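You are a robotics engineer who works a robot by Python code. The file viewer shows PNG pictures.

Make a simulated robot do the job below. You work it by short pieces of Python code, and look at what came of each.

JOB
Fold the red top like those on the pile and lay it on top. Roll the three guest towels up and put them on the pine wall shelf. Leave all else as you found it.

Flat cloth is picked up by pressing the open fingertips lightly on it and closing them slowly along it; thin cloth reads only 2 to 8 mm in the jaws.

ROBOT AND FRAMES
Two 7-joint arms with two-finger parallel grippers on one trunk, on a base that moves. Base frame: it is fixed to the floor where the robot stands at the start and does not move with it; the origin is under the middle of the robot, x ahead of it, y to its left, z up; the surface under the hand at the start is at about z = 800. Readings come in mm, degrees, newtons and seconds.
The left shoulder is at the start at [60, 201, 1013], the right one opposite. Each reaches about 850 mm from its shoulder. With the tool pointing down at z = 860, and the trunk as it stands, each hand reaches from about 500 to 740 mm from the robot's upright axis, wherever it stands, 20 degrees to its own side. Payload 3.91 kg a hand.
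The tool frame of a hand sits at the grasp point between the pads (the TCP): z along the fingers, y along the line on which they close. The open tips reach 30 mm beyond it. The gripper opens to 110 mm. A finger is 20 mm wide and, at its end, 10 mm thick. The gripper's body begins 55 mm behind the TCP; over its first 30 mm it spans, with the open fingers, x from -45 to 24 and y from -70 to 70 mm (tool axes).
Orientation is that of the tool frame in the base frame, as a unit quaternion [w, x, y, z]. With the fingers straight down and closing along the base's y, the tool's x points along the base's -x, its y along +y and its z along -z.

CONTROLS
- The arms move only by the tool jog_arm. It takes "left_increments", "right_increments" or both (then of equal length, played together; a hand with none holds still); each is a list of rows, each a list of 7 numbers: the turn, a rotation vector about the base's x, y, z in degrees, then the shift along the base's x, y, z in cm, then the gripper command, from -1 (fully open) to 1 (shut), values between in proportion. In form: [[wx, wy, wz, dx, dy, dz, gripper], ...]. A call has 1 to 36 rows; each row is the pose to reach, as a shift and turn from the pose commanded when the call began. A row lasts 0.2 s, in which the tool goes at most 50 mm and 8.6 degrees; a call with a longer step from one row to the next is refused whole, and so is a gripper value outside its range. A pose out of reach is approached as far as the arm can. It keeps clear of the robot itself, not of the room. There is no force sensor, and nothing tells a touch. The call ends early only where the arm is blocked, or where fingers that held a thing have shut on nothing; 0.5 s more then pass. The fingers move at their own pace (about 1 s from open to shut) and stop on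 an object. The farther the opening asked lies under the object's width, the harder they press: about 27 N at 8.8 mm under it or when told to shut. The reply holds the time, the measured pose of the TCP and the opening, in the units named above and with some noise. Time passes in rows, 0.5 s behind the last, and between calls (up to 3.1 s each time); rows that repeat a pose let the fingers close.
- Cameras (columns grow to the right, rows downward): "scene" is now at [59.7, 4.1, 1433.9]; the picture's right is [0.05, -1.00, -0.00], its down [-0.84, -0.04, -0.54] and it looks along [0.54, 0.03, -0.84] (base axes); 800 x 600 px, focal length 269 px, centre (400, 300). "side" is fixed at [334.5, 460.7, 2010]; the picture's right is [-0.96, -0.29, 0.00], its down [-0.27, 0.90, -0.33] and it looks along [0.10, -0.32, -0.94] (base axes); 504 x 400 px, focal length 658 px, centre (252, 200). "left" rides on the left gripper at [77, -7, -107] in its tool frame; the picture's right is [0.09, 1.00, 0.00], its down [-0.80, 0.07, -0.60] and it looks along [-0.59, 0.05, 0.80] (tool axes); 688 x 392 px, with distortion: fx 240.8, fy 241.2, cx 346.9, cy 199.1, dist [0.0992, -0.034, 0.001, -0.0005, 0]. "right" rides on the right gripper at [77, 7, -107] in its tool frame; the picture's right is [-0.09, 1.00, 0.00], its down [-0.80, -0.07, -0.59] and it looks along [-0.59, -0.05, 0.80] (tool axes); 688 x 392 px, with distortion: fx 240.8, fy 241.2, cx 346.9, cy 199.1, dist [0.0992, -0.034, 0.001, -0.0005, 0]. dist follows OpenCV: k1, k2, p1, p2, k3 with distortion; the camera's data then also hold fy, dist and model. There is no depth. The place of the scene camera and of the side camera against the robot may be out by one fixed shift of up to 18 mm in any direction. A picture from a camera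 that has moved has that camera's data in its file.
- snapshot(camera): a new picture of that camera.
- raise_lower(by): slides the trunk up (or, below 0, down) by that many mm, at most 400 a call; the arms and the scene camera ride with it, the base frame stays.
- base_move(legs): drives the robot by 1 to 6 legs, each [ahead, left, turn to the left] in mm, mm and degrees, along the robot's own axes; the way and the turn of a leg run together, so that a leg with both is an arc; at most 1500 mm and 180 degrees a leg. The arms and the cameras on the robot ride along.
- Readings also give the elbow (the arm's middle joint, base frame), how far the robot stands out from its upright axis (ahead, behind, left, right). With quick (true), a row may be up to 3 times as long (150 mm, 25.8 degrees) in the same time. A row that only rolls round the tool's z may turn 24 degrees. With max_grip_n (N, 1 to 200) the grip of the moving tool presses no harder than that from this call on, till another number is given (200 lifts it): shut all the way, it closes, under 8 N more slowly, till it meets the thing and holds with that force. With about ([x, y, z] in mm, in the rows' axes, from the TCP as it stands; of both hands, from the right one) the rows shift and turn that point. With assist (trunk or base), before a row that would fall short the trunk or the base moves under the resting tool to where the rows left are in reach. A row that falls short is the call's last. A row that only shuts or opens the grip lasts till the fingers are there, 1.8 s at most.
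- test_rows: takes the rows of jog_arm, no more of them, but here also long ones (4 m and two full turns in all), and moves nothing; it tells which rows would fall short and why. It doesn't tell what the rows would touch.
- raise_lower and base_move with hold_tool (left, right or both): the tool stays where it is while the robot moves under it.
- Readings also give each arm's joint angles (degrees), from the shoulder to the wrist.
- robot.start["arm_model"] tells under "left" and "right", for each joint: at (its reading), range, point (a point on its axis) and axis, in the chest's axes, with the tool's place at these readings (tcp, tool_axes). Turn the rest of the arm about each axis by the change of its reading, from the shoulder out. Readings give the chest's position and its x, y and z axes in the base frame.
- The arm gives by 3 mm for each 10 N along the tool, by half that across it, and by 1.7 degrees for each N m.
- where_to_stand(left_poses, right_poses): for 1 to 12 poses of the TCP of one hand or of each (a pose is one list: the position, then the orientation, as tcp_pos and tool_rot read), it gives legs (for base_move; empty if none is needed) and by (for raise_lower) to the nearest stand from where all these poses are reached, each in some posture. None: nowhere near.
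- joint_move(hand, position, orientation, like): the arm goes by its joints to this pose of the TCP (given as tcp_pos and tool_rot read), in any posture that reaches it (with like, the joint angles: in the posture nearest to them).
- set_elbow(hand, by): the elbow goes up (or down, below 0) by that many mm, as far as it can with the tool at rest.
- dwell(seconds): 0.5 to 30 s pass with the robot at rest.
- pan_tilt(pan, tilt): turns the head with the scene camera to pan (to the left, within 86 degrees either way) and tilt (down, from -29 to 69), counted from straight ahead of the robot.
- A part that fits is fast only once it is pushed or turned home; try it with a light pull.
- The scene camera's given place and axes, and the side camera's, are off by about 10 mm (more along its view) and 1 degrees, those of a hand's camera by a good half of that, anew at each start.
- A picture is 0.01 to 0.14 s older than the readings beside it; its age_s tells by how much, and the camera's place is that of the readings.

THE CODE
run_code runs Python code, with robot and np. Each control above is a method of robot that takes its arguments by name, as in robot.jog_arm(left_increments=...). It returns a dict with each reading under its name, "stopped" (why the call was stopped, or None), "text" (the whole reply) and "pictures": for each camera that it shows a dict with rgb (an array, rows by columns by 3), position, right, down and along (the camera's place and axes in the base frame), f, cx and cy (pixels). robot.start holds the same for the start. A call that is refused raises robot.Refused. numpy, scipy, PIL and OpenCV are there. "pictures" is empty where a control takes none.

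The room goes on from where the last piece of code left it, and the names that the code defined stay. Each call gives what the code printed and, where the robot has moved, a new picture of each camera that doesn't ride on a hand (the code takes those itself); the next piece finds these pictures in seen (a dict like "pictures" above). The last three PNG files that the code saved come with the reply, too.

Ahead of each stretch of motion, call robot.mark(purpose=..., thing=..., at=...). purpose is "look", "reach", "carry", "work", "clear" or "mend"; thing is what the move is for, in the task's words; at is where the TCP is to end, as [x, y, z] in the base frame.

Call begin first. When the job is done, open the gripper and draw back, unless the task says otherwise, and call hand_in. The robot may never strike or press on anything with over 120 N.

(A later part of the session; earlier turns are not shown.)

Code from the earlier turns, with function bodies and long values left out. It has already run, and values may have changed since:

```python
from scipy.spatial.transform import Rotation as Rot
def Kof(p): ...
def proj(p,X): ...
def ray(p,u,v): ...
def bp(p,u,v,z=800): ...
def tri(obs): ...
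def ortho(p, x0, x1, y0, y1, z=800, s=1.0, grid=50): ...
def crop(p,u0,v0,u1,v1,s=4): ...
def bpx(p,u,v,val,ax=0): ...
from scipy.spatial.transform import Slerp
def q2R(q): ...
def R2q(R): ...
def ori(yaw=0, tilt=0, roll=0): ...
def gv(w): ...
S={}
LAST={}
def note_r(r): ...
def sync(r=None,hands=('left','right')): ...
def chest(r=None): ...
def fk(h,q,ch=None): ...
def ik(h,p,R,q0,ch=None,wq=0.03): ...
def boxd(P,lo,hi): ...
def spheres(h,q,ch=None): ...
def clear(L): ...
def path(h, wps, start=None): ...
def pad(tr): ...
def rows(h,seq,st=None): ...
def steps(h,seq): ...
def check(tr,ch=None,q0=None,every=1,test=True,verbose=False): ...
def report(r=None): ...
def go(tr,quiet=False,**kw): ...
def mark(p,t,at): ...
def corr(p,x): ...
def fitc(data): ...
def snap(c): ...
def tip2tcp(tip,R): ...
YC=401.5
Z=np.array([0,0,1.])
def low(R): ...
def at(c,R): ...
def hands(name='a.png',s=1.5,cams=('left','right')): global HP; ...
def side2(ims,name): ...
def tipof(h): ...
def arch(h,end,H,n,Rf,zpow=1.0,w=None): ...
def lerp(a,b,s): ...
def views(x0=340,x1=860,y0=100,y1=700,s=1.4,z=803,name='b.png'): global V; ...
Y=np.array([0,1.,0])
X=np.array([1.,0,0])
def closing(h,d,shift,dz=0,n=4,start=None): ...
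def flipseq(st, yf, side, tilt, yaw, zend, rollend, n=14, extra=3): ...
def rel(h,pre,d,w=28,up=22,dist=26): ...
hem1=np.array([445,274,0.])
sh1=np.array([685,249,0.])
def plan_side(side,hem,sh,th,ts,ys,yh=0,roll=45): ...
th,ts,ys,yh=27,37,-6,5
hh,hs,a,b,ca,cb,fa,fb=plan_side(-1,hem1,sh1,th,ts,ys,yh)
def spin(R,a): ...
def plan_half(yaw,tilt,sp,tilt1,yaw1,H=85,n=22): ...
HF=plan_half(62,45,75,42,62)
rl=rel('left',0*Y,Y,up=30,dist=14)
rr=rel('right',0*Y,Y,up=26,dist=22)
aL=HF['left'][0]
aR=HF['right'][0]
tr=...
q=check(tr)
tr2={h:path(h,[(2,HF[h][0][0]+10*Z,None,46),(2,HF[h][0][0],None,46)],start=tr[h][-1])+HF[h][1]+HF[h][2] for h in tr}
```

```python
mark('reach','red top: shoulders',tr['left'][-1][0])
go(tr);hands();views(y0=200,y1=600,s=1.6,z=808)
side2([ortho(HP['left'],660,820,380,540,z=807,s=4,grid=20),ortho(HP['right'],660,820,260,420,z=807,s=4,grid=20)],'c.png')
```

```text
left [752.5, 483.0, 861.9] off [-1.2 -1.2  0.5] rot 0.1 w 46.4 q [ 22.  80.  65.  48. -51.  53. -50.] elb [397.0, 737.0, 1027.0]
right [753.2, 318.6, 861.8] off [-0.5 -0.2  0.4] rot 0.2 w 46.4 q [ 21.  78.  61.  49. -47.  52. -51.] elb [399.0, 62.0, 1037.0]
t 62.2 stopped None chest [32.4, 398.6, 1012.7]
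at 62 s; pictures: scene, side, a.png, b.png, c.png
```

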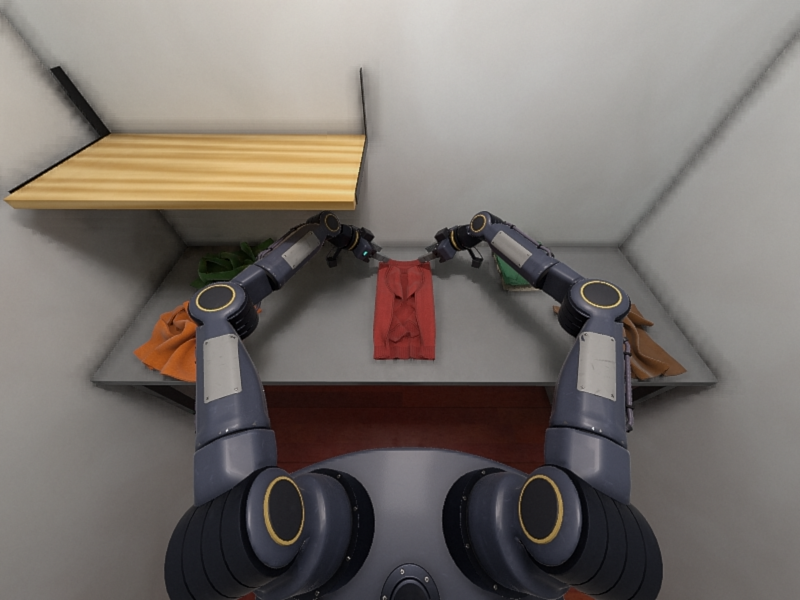

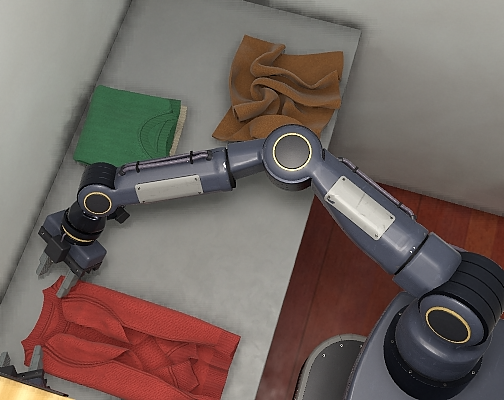

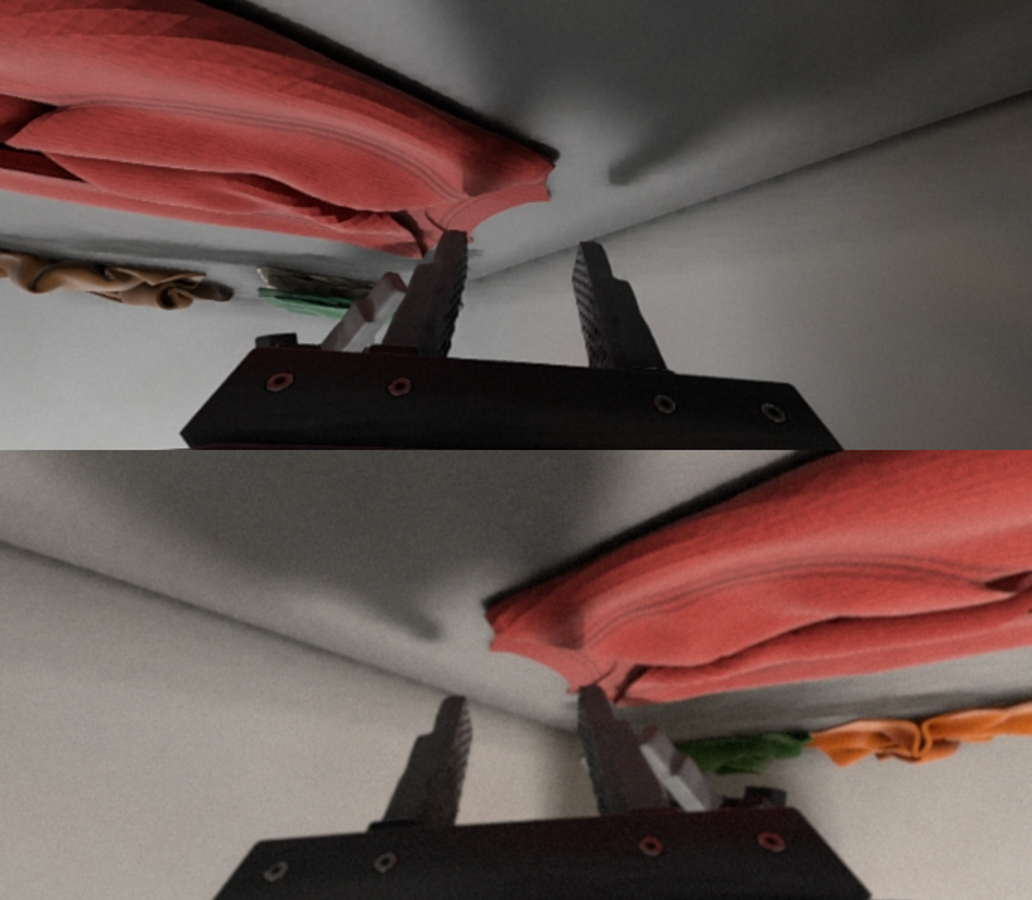

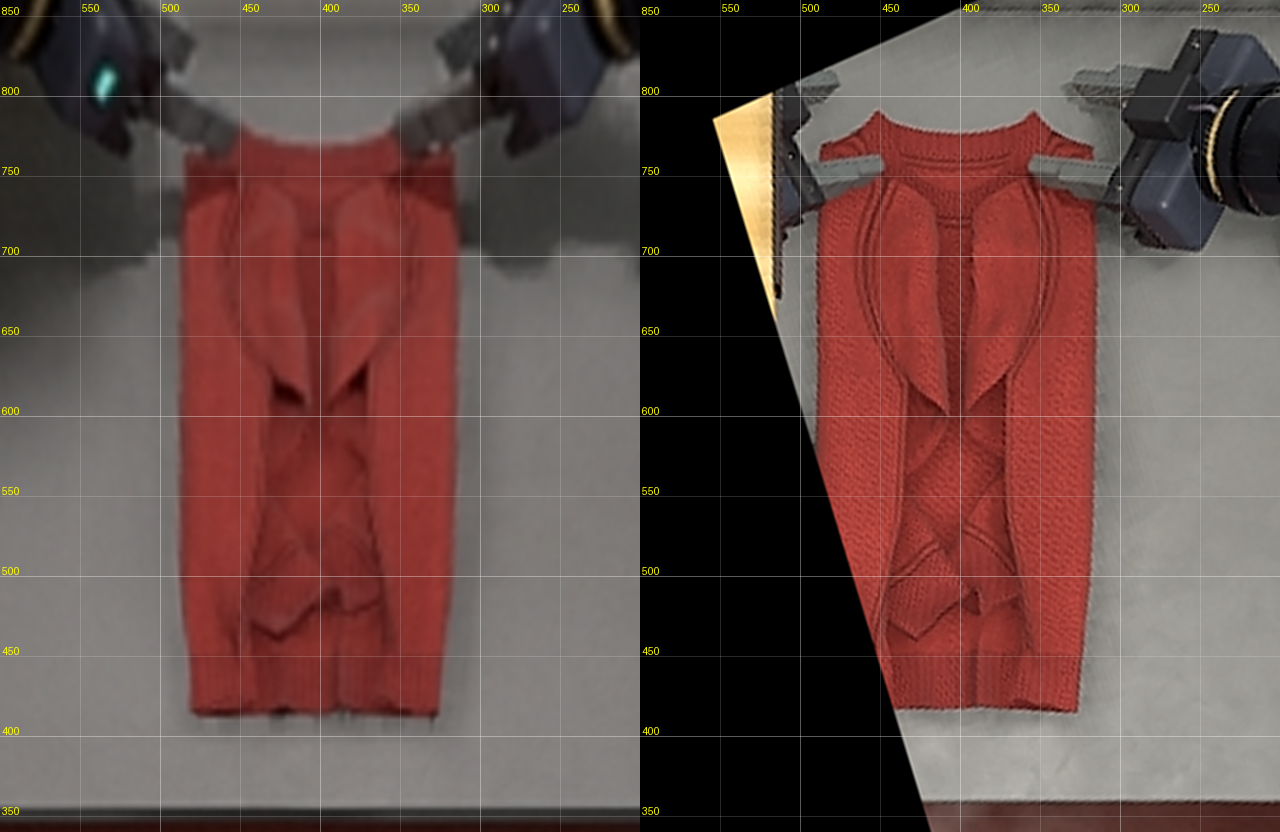

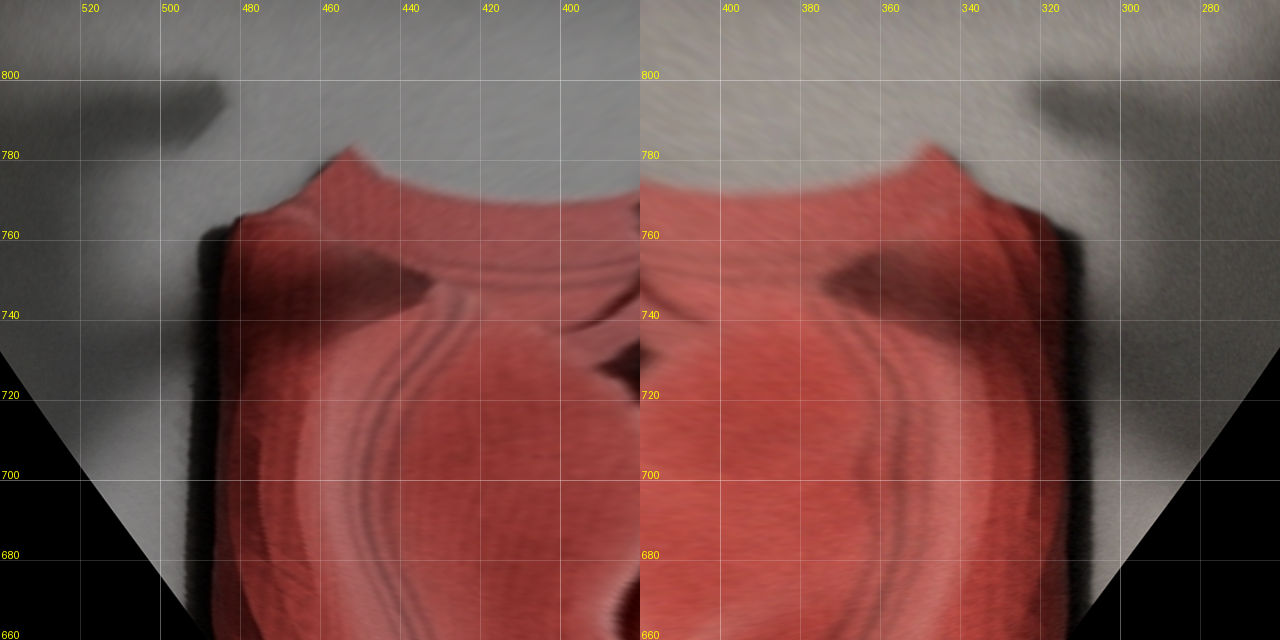

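```python
def plan_half(yaw,tilt,sp,tilt1,yaw1,H=80,n=22):
    out={}
    for h,sg in (('left',1),('right',-1)):
        R=ori(-sg*yaw,tilt,-4*sg);d=ori(-sg*yaw).apply([0,sg,0])
        c=np.array([757,YC+sg*68,800.5])
        a=(at(c,R),R,46.);cl=closing(h,-d,15,0,start=a,n=5)
        p0=cl[-1][0]+R.apply([0,0,30]);end=np.array([470,p0[1]+sg*1,834.]);seq=[]
        for i in range(1,n+1):
            t=i/n; s=0.5*t+0.5*(1-np.cos(np.pi*t))/2
            an=np.pi*s; u=0.65*(1-np.cos(an))/2+0.35*s
            Rr=spin(ori(-sg*(yaw+(yaw1-yaw)*s),tilt+(tilt1-tilt)*s+13*np.sin(an),-4*sg*(1-s)),sg*sp*s)
            seq.append((tip2tcp(p0+(end-p0)*u+Z*H*np.sin(an),Rr),Rr,0.))
        out[h]=(a,cl,seq)
    return out
HF=plan_half(62,45,75,42,62)
tr2={h:path(h,[(2,HF[h][0][0]+10*Z,HF[h][0][1],46),(2,HF[h][0][0],None,46)])+HF[h][1]+HF[h][2] for h in tr}
check(tr2)
mark('work','red top: pinch shoulders',HF['left'][1][-1][0])
go({h:tr2[h][:12] for h in tr2});hands()
```

```text
left 34 rows; step [22.4  4.6] {'shelf': (56, 21), 'wall': (42, 1), 'table': (26, 11), '-err': (0, 33), 'lim': (28, 32)} q end [ 49.  57.  64. 124. -87.  29. -68.]
right 34 rows; step [22.4  4.6] {'shelf': (217, 25), 'wall': (42, 1), 'table': (26, 11), '-err': (0, 33), 'lim': (28, 33)} q end [ 45.  52.  58. 124. -85.  22. -67.]
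mutual (109, 33)
every row is in reach
left [738.4, 476.2, 830.2] off [ 0.3 -0.9  2.9] rot 0.3 w 5.7 q [ 24.  83.  66.  50. -52.  53. -49.] elb [395.0, 741.0, 1005.0]
right [738.5, 325.4, 830.6] off [ 0.4 -0.5  3.3] rot 0.7 w 4.9 q [ 24.  81.  62.  51. -47.  51. -50.] elb [398.0, 57.0, 1015.0]
t 64.6 stopped None chest [31.6, 398.6, 1013.5]
at 65 s; pictures: scene, side, a.png
```

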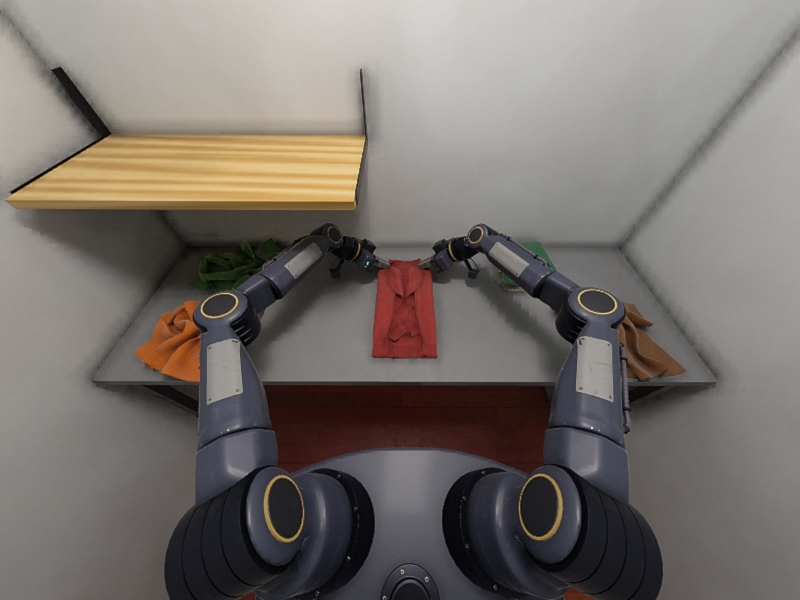

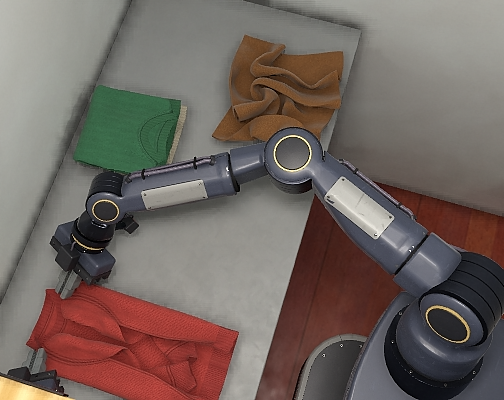

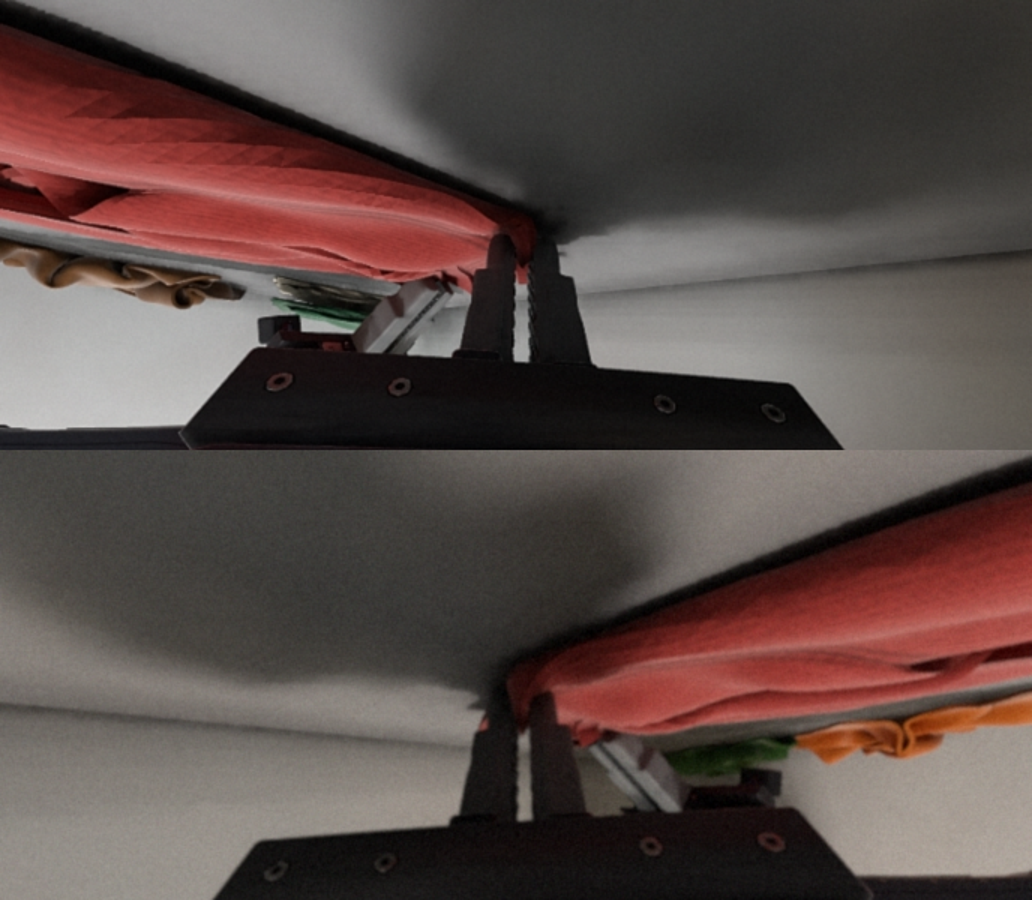

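```python
mark('work','red top: fold in half',HF['left'][2][-1][0])
go({h:HF[h][2] for h in HF});hands();views(x1=700,y0=230,y1=570,s=2.2,z=815)
```

```text
left [459.6, 475.4, 857.1] off [-1.  -1.   0.8] rot 0.3 w 5.3 q [ 49.  57.  65. 124. -86.  29. -68.] elb [272.0, 865.0, 1112.0]
right [460.1, 326.4, 856.7] off [-0.5 -0.2  0.4] rot 0.2 w 4.6 q [ 46.  52.  59. 124. -85.  23. -67.] elb [277.0, -53.0, 1141.0]
t 69.4 stopped None chest [31.0, 398.6, 1011.8]
at 70 s; pictures: scene, side, a.png, b.png
```

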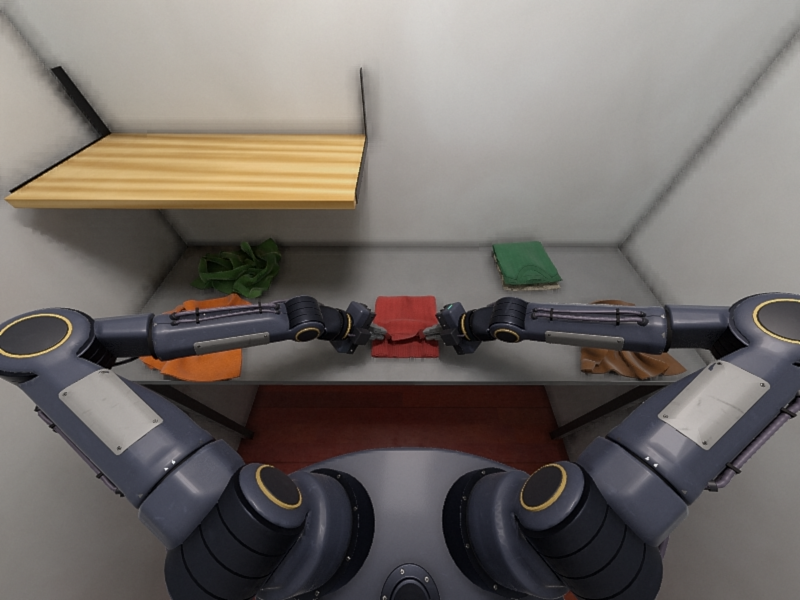

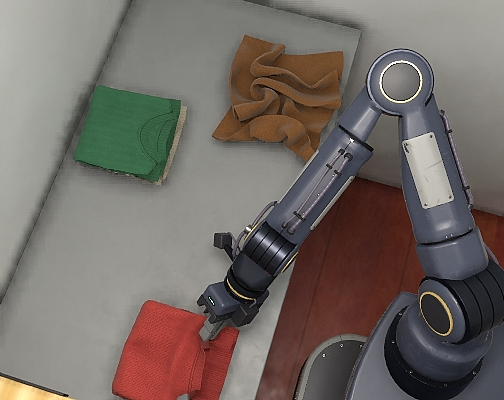

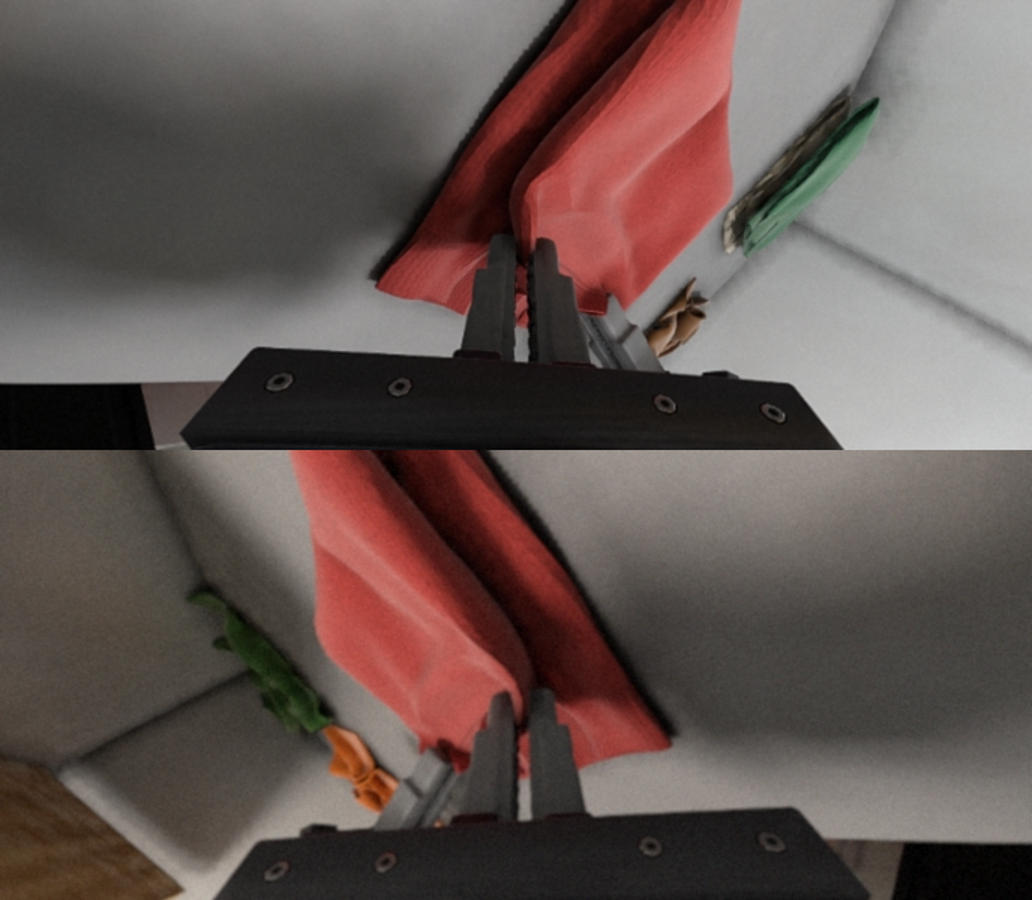

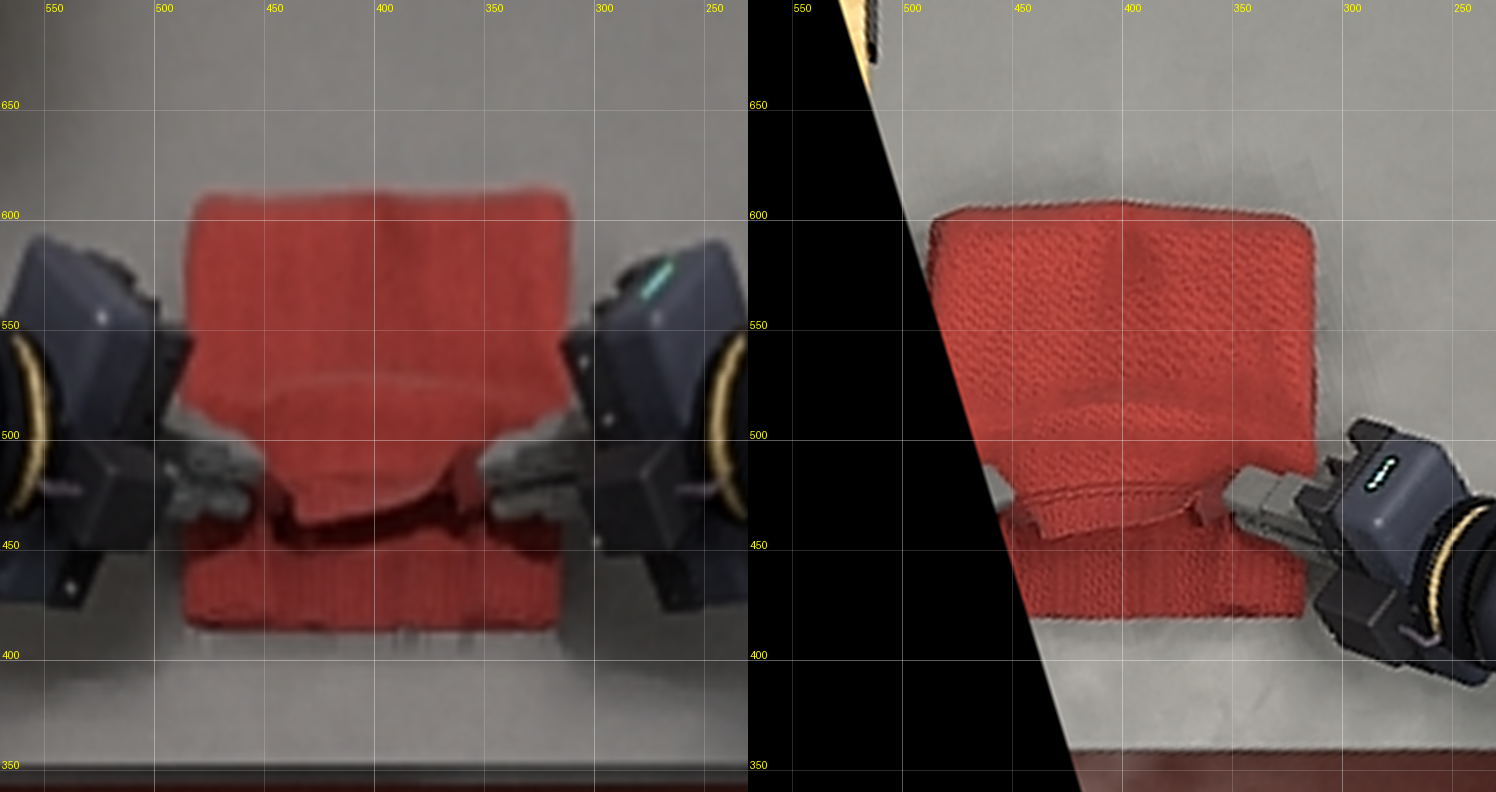

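```python
tr={}
for h,sg in (('left',1),('right',-1)):
    p,R,_=S[h];p1=p-20*X-7*Z+sg*2*Y
    s=path(h,[(3,p1,None,None)])+[(p1,R,28.),(p1,R,28.)]
    s+=path(h,[(2,p1-10*X+sg*6*Y+3*Z,R,28),(3,p1-22*X+sg*22*Y+35*Z,R,28),(7,[455,YC+sg*88,895],ori(-sg*12,8,0),50)],start=s[-1])
    tr[h]=s
check(tr)
mark('clear','red top: shoulders',tr['left'][-1][0])
go(tr);hands();views(x1=700,y0=230,y1=570,s=2.2,z=815)
```

```text
left 17 rows; step [16.5 18. ] {'shelf': (90, 16), 'wall': (208, 9), 'table': (49, 4), '-err': (0, 16), 'lim': (17, 11)} q end [ 24.  49.  62. 112. -70.  70.  59.]
right 17 rows; step [16.5 18. ] {'shelf': (182, 16), 'wall': (251, 9), 'table': (49, 4), '-err': (0, 16), 'lim': (17, 11)} q end [ 22.  47.  59. 112. -68.  67.  59.]
mutual (29, 16)
every row is in reach
Traceback (most recent call last):
  File "code29", line 9, in <module>
    go(tr);hands();views(x1=700,y0=230,y1=570,s=2.2,z=815)
    ~~^^^^
Refused: row 11 steps farther than a row can; nothing moved
at 70 s; pictures: scene, side
```

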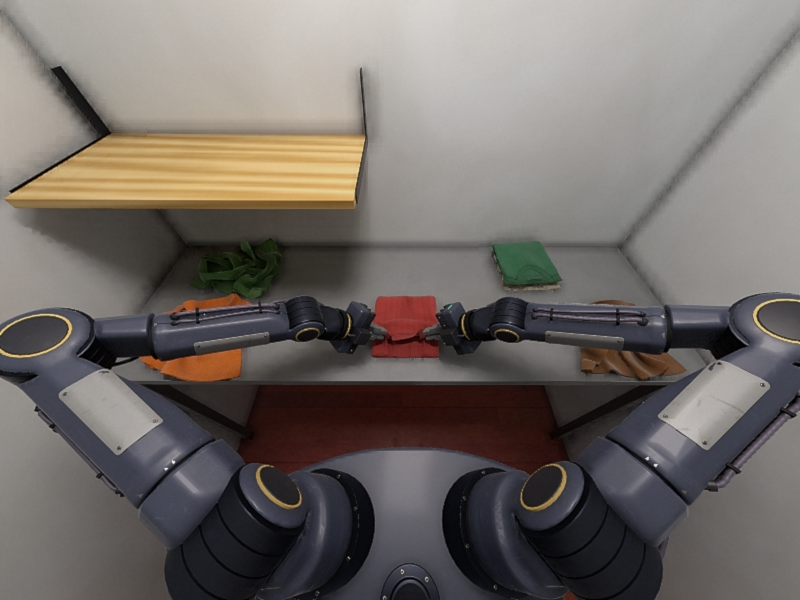

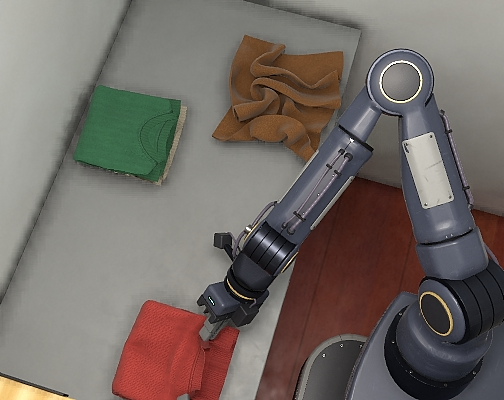

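```python
tr={}
def RP(sg,t=10): return ori(0,t,-sg*15)
for h,sg in (('left',1),('right',-1)):
    p,R,_=S[h];p1=p-20*X-7*Z+sg*2*Y
    s=path(h,[(3,p1,None,None)])+[(p1,R,28.),(p1,R,28.)]
    s+=path(h,[(2,p1-10*X+sg*6*Y+3*Z,R,28),(3,p1-20*X+sg*22*Y+32*Z,Slerp([0,1],Rot.concatenate([R,RP(sg)]))(0.1),28),(13,[470,YC+sg*84,875],RP(sg),50)],start=s[-1])
    tr[h]=s
q=check(tr)
c0,C0=chest()
tr2={h:path(h,[(6,[470,YC+sg*60,960],RP(sg,15),0)],start=tr[h][-1]) for h,sg in (('left',1),('right',-1))}
q=check(tr2,q0=q,test=False)
dB=np.array([40,-230,0.])
tr3={h:path(h,[(12,[780,14+sg*60,985],RP(sg,35),0),(8,[690,10+sg*60,865],RP(sg,20),0)],start=(tr2[h][-1][0]+dB,tr2[h][-1][1],0)) for h,sg in (('left',1),('right',-1))}
check(tr3,q0=q,ch=(c0+dB,C0),test=False);
```

```text
left 23 rows; step [15.6  9.6] {'shelf': (92, 22), 'wall': (218, 8), 'table': (49, 4), '-err': (0, 22), 'lim': (18, 11)} q end [ 32.  50.  62. 114. -71.  54.  67.]
right 23 rows; step [15.6  9.6] {'shelf': (214, 22), 'wall': (265, 8), 'table': (49, 4), '-err': (0, 22), 'lim': (18, 12)} q end [ 29.  47.  57. 114. -67.  50.  67.]
mutual (66, 22)
every row is in reach
left 6 rows; step [ 34.6 138.4] {'shelf': (89, 5), 'wall': (292, 0), 'table': (124, 0), '-err': (0, 5), 'lim': (38, 0)} q end [ 29.  42.  70. 111. -64.  59.  70.]
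right 6 rows; step [ 34.6 138.4] {'shelf': (148, 5), 'wall': (334, 0), 'table': (124, 0), '-err': (0, 5), 'lim': (38, 0)} q end [ 26.  38.  65. 111. -60.  56.  68.]
mutual (16, 5)
left 20 rows; step [301.  137.2] {'shelf': (87, 4), 'wall': (66, 12), 'table': (95, 19), '-err': (0, 19), 'lim': (38, 13)} q end [ -4.  76.  52.  63. -80.  59.  64.]
right 20 rows; step [275.1 137.2] {'shelf': (359, 0), 'wall': (66, 12), 'table': (95, 19), '-err': (0, 19), 'lim': (47, 0)} q end [ 38.  59.  57.  81. -67.  53.  33.]
mutual (10, 11)
at 70 s; pictures: scene, side
```

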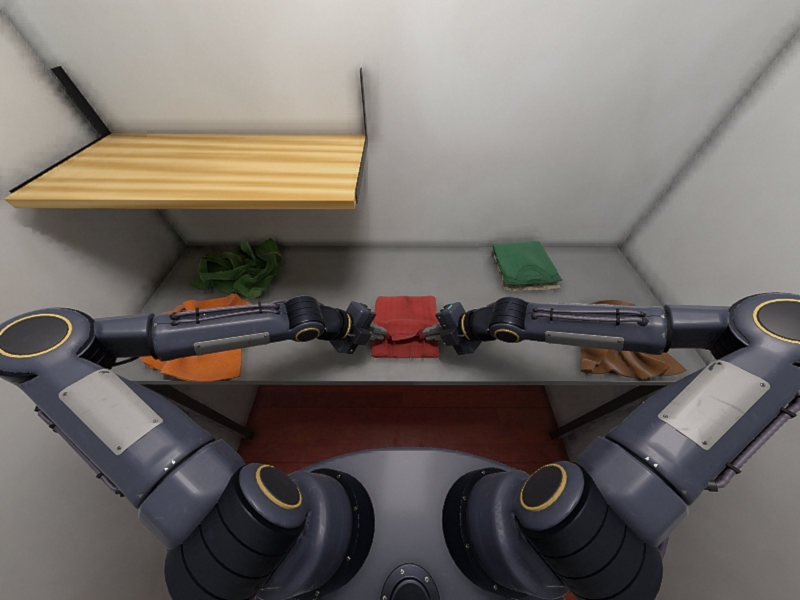

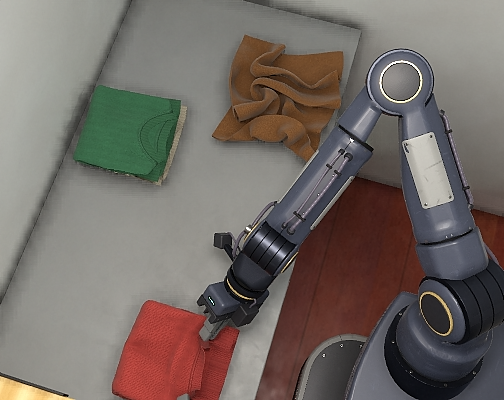

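```python
tr={}
def RP(sg,t=10): return ori(0,t,-sg*18)
for h,sg in (('left',1),('right',-1)):
    p,R,_=S[h];p1=p-20*X-7*Z+sg*2*Y
    s=path(h,[(3,p1,None,None)])+[(p1,R,28.),(p1,R,28.)]
    s+=path(h,[(2,p1-10*X+sg*6*Y+3*Z,R,28),(3,p1-20*X+sg*22*Y+32*Z,Slerp([0,1],Rot.concatenate([R,RP(sg)]))(0.1),28),(15,[470,YC+sg*86,880],RP(sg),50)],start=s[-1])
    tr[h]=s
print(steps('left',tr['left']))
mark('clear','red top: shoulders',tr['left'][-1][0])
go(tr);hands();views(x1=700,y0=230,y1=570,s=2.2,z=815)
```

```text
(np.float64(15.567938828746424), np.float64(8.347790855395049))
left [468.6, 486.6, 881.0] off [-1.4 -0.9  1. ] rot 0.2 w 50.2 q [ 33.  47.  61. 115. -66.  49.  64.] elb [294.0, 808.0, 1182.0]
right [468.8, 315.5, 880.0] off [-1.2  0.   0. ] rot 0.2 w 50.5 q [ 29.  43.  54. 115. -62.  44.  62.] elb [292.0, 9.0, 1207.0]
t 75.7 stopped None chest [31.2, 398.6, 1012.0]
at 76 s; pictures: scene, side, a.png, b.png
```

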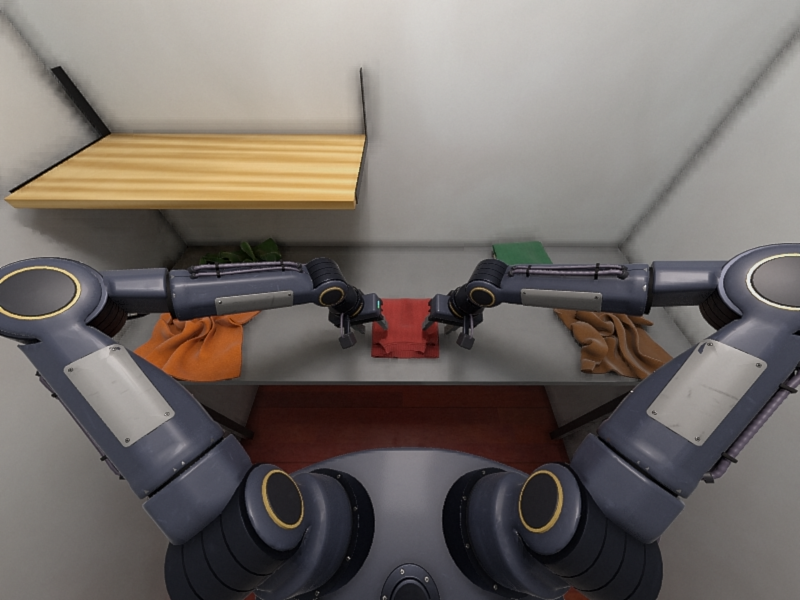

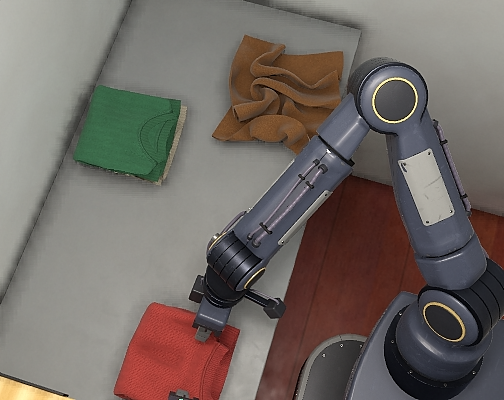

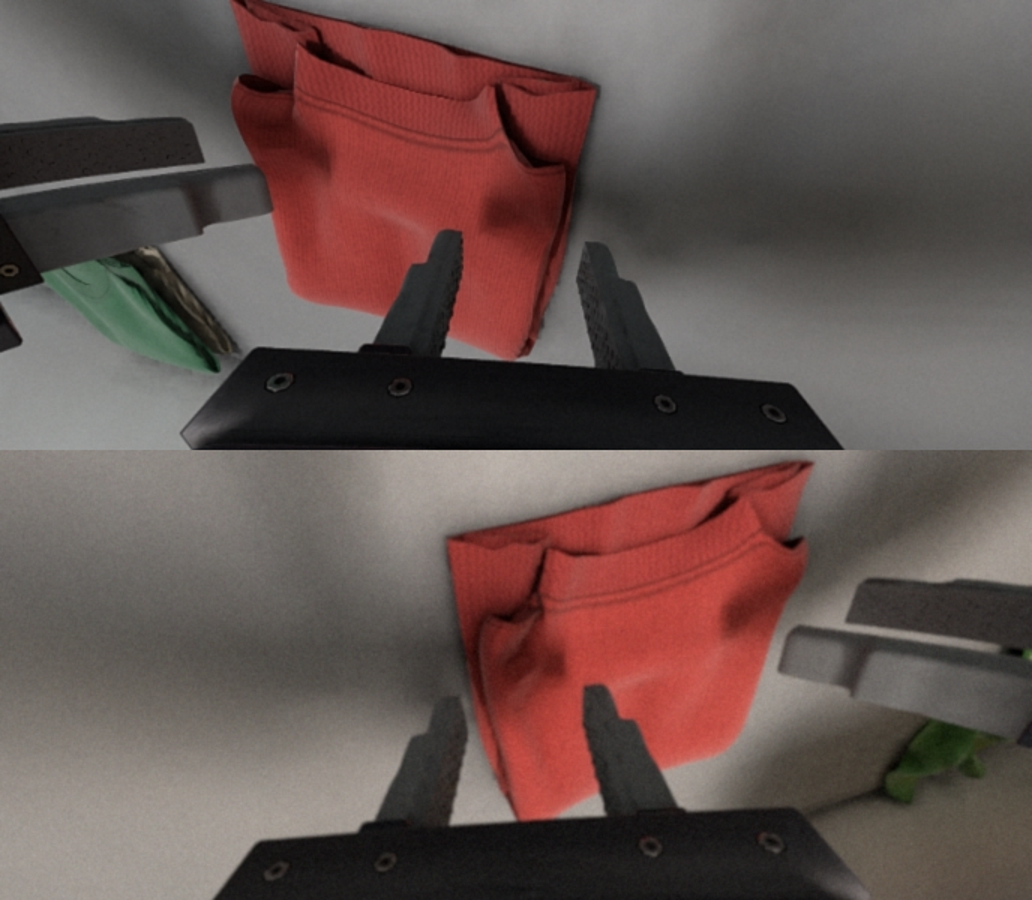

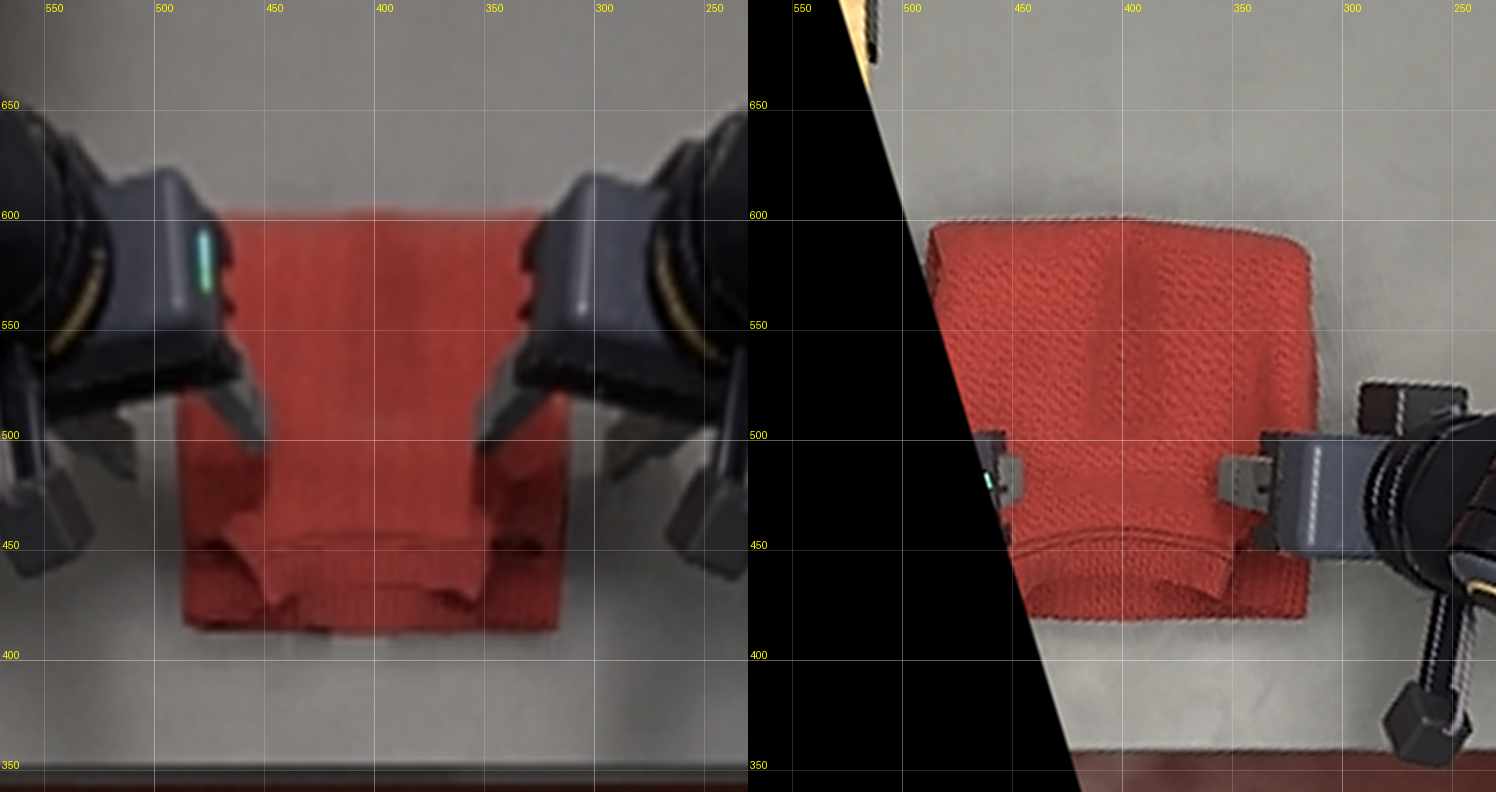

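```python
L,Rr=HP['left'],HP['right']
crop(L,140,0,420,160,6).save('a.png');crop(Rr,280,0,560,160,6).save('b.png')
def pl(u,v): return (L,u/1.5,v/1.5)
def pr(u,v): return (Rr,u/1.5,(v-450)/1.5)
print('collar tip L',tri([pl(494,84),pr(750,497)]))
print('collar tip R',tri([pl(298,43),pr(549,548)]))
print('hem L',tri([pl(598,85),pr(813,462)]))
print('hem R',tri([pl(233,1),pr(448,538)]))
print('sh L',tri([pl(566,166),pr(806,537)]))
print('sh R',tri([pl(240,76),pr(490,617)]))
```

```text
collar tip L (array([426.1, 447.5, 815.9]), [2.2, 2.2])
collar tip R (array([428. , 354.3, 814.5]), [1.2, 1.2])
hem L (array([421.9, 487.8, 805.3]), [2.0, 2.0])
hem R (array([420.3, 315.3, 804.6]), [0.8, 0.8])
sh L (array([448.6, 483.7, 820.8]), [1.5, 1.5])
sh R (array([445.2, 323.2, 823.5]), [1.6, 1.6])
at 76 s; pictures: a.png, b.png
```

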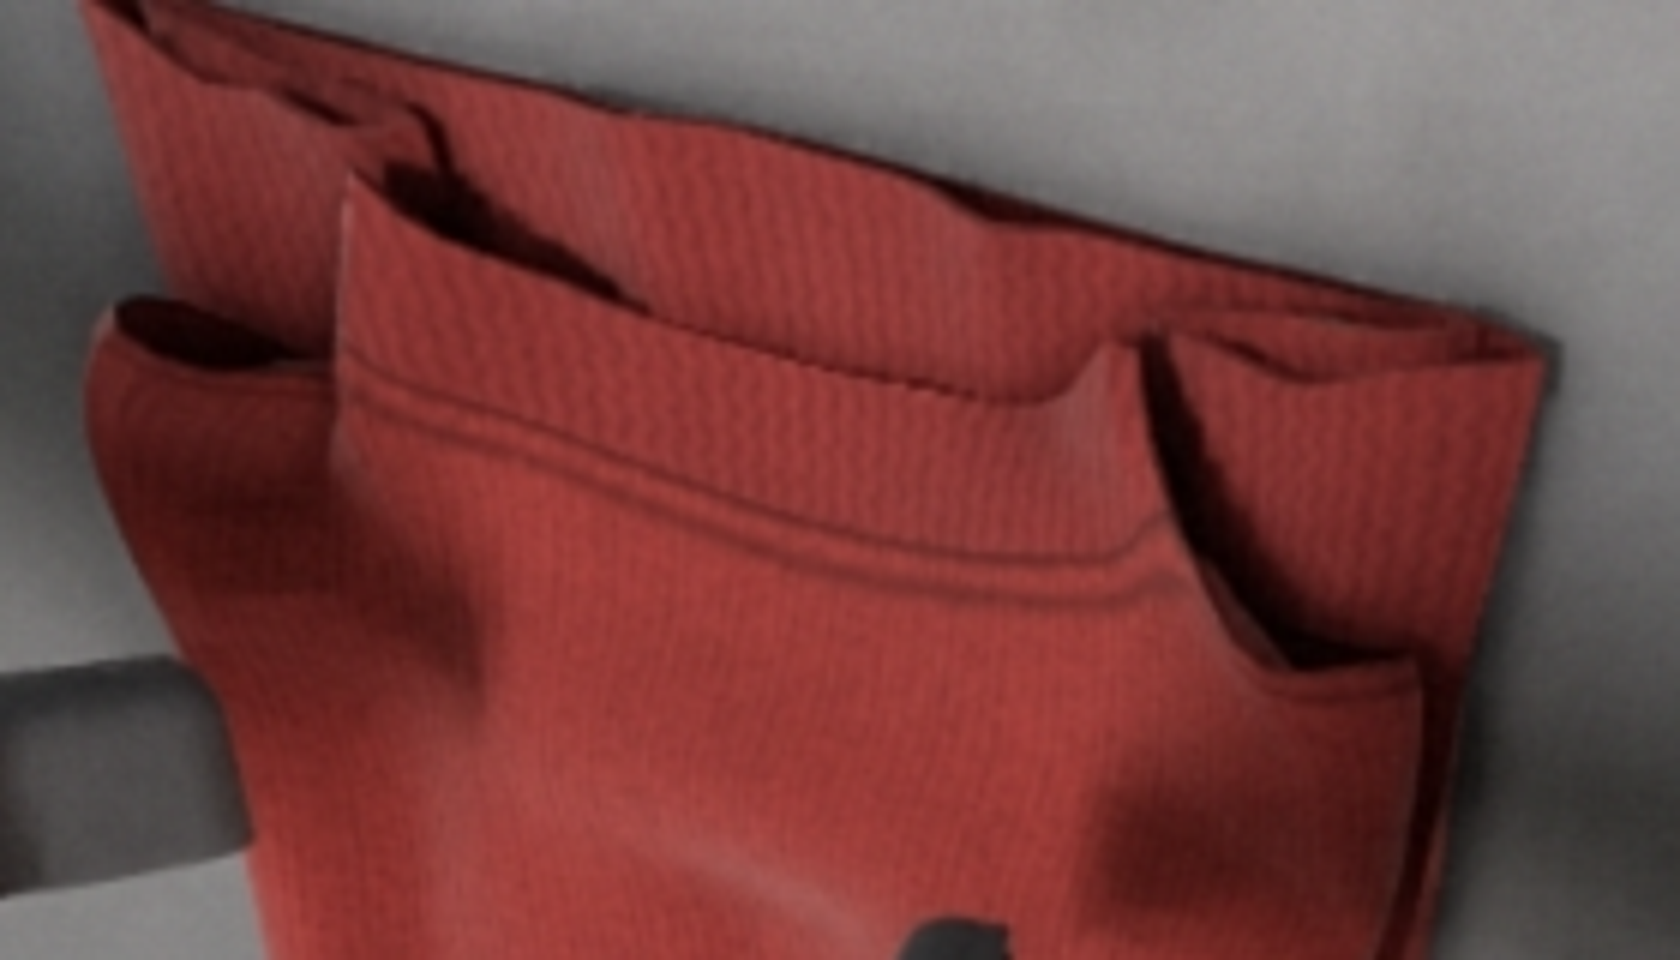

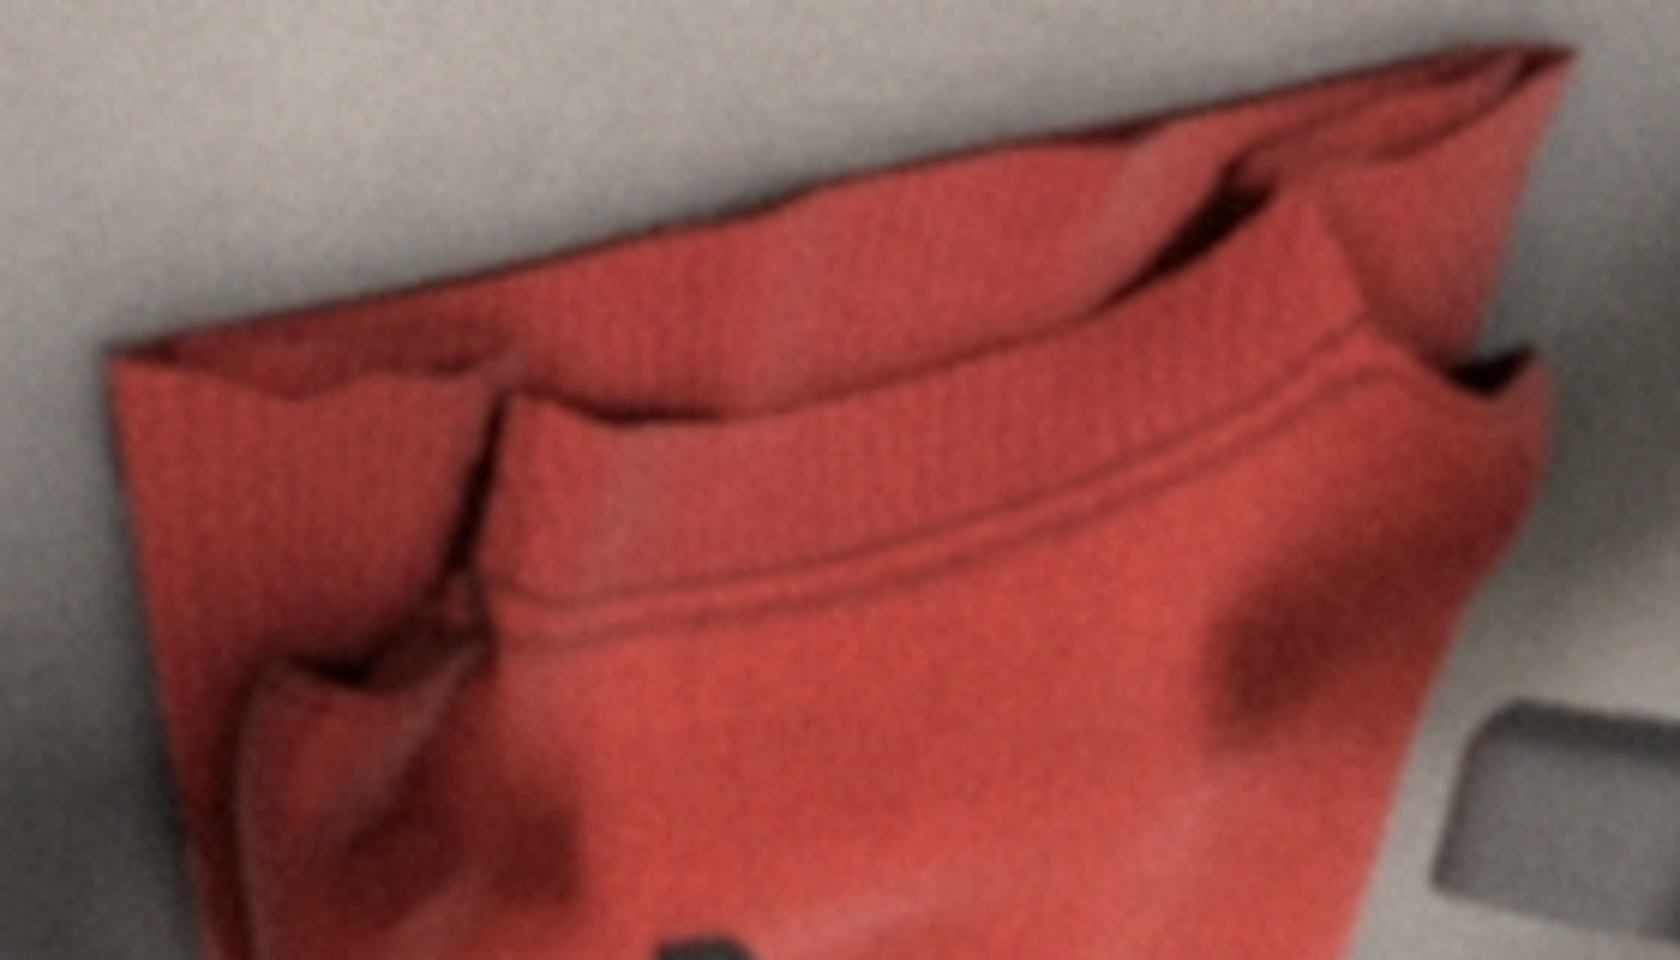

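```python
Rc=ori(-90)
a=(at([451,401,804],Rc),Rc,34.)
sR=path('right',[(12,[451,395,872],Rc,34),(2,a[0]+8*Z,Rc,34),(2,a[0],Rc,34)])
sR+=closing('right',X,13,0,start=a)
sR+=path('right',[(3,sR[-1][0]+35*Z+8*X,None,None)],start=sR[-1])
sL=path('left',[(9,[460,660,905],ori(-10,10,-5),40)])
tr={'left':sL,'right':sR}
check(tr)
```

```text
left 26 rows; step [19.4  1.8] {'shelf': (87, 5), 'wall': (236, 25), 'table': (116, 0), '-err': (0, 25), 'lim': (37, 2)} q end [ 60.  37.  71. 112. -59.  61.  27.]
right 26 rows; step [16.3  7.5] {'shelf': (91, 25), 'wall': (305, 25), 'table': (87, 22), '-err': (0, 25), 'lim': (13, 14)} q end [ -7.  51.  32.  96. -49.  62. 154.]
mutual (83, 0)
every row is in reach
at 76 s; pictures: scene, side
```

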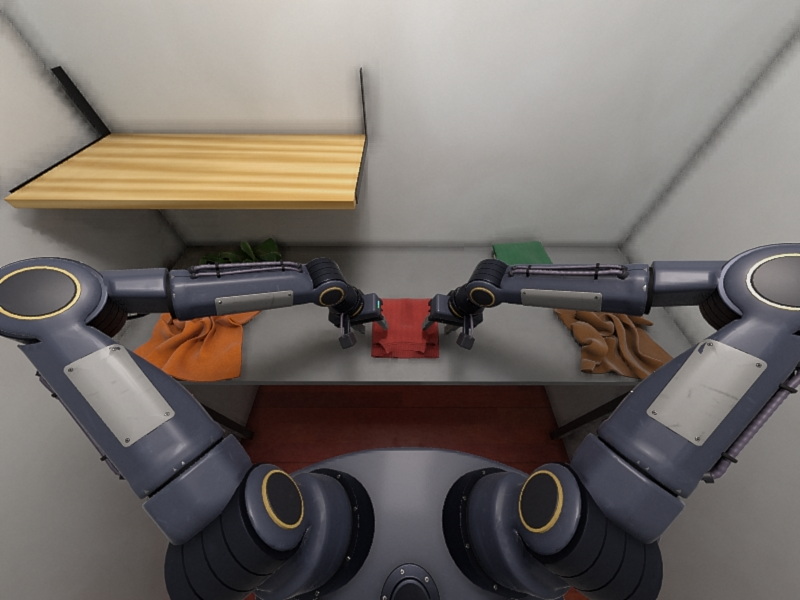

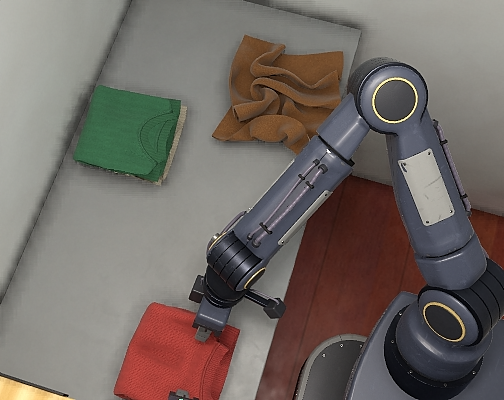

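```python
mark('mend','red top: collar, to turn it face down',sR[-1][0])
go(tr);hands()
```

```text
left [458.9, 659.7, 905.2] off [-1.1 -0.3  0.2] rot 0.4 w 41.4 q [ 60.  37.  71. 113. -59.  60.  27.] elb [188.0, 859.0, 1207.0]
right [471.4, 400.8, 869.7] off [-0.6 -0.2  0.7] rot 0.2 w 2.7 q [ -7.  50.  31.  96. -48.  61. 154.] elb [349.0, 156.0, 1227.0]
t 82.1 stopped None chest [31.1, 399.4, 1013.2]
at 82 s; pictures: scene, side, a.png
```

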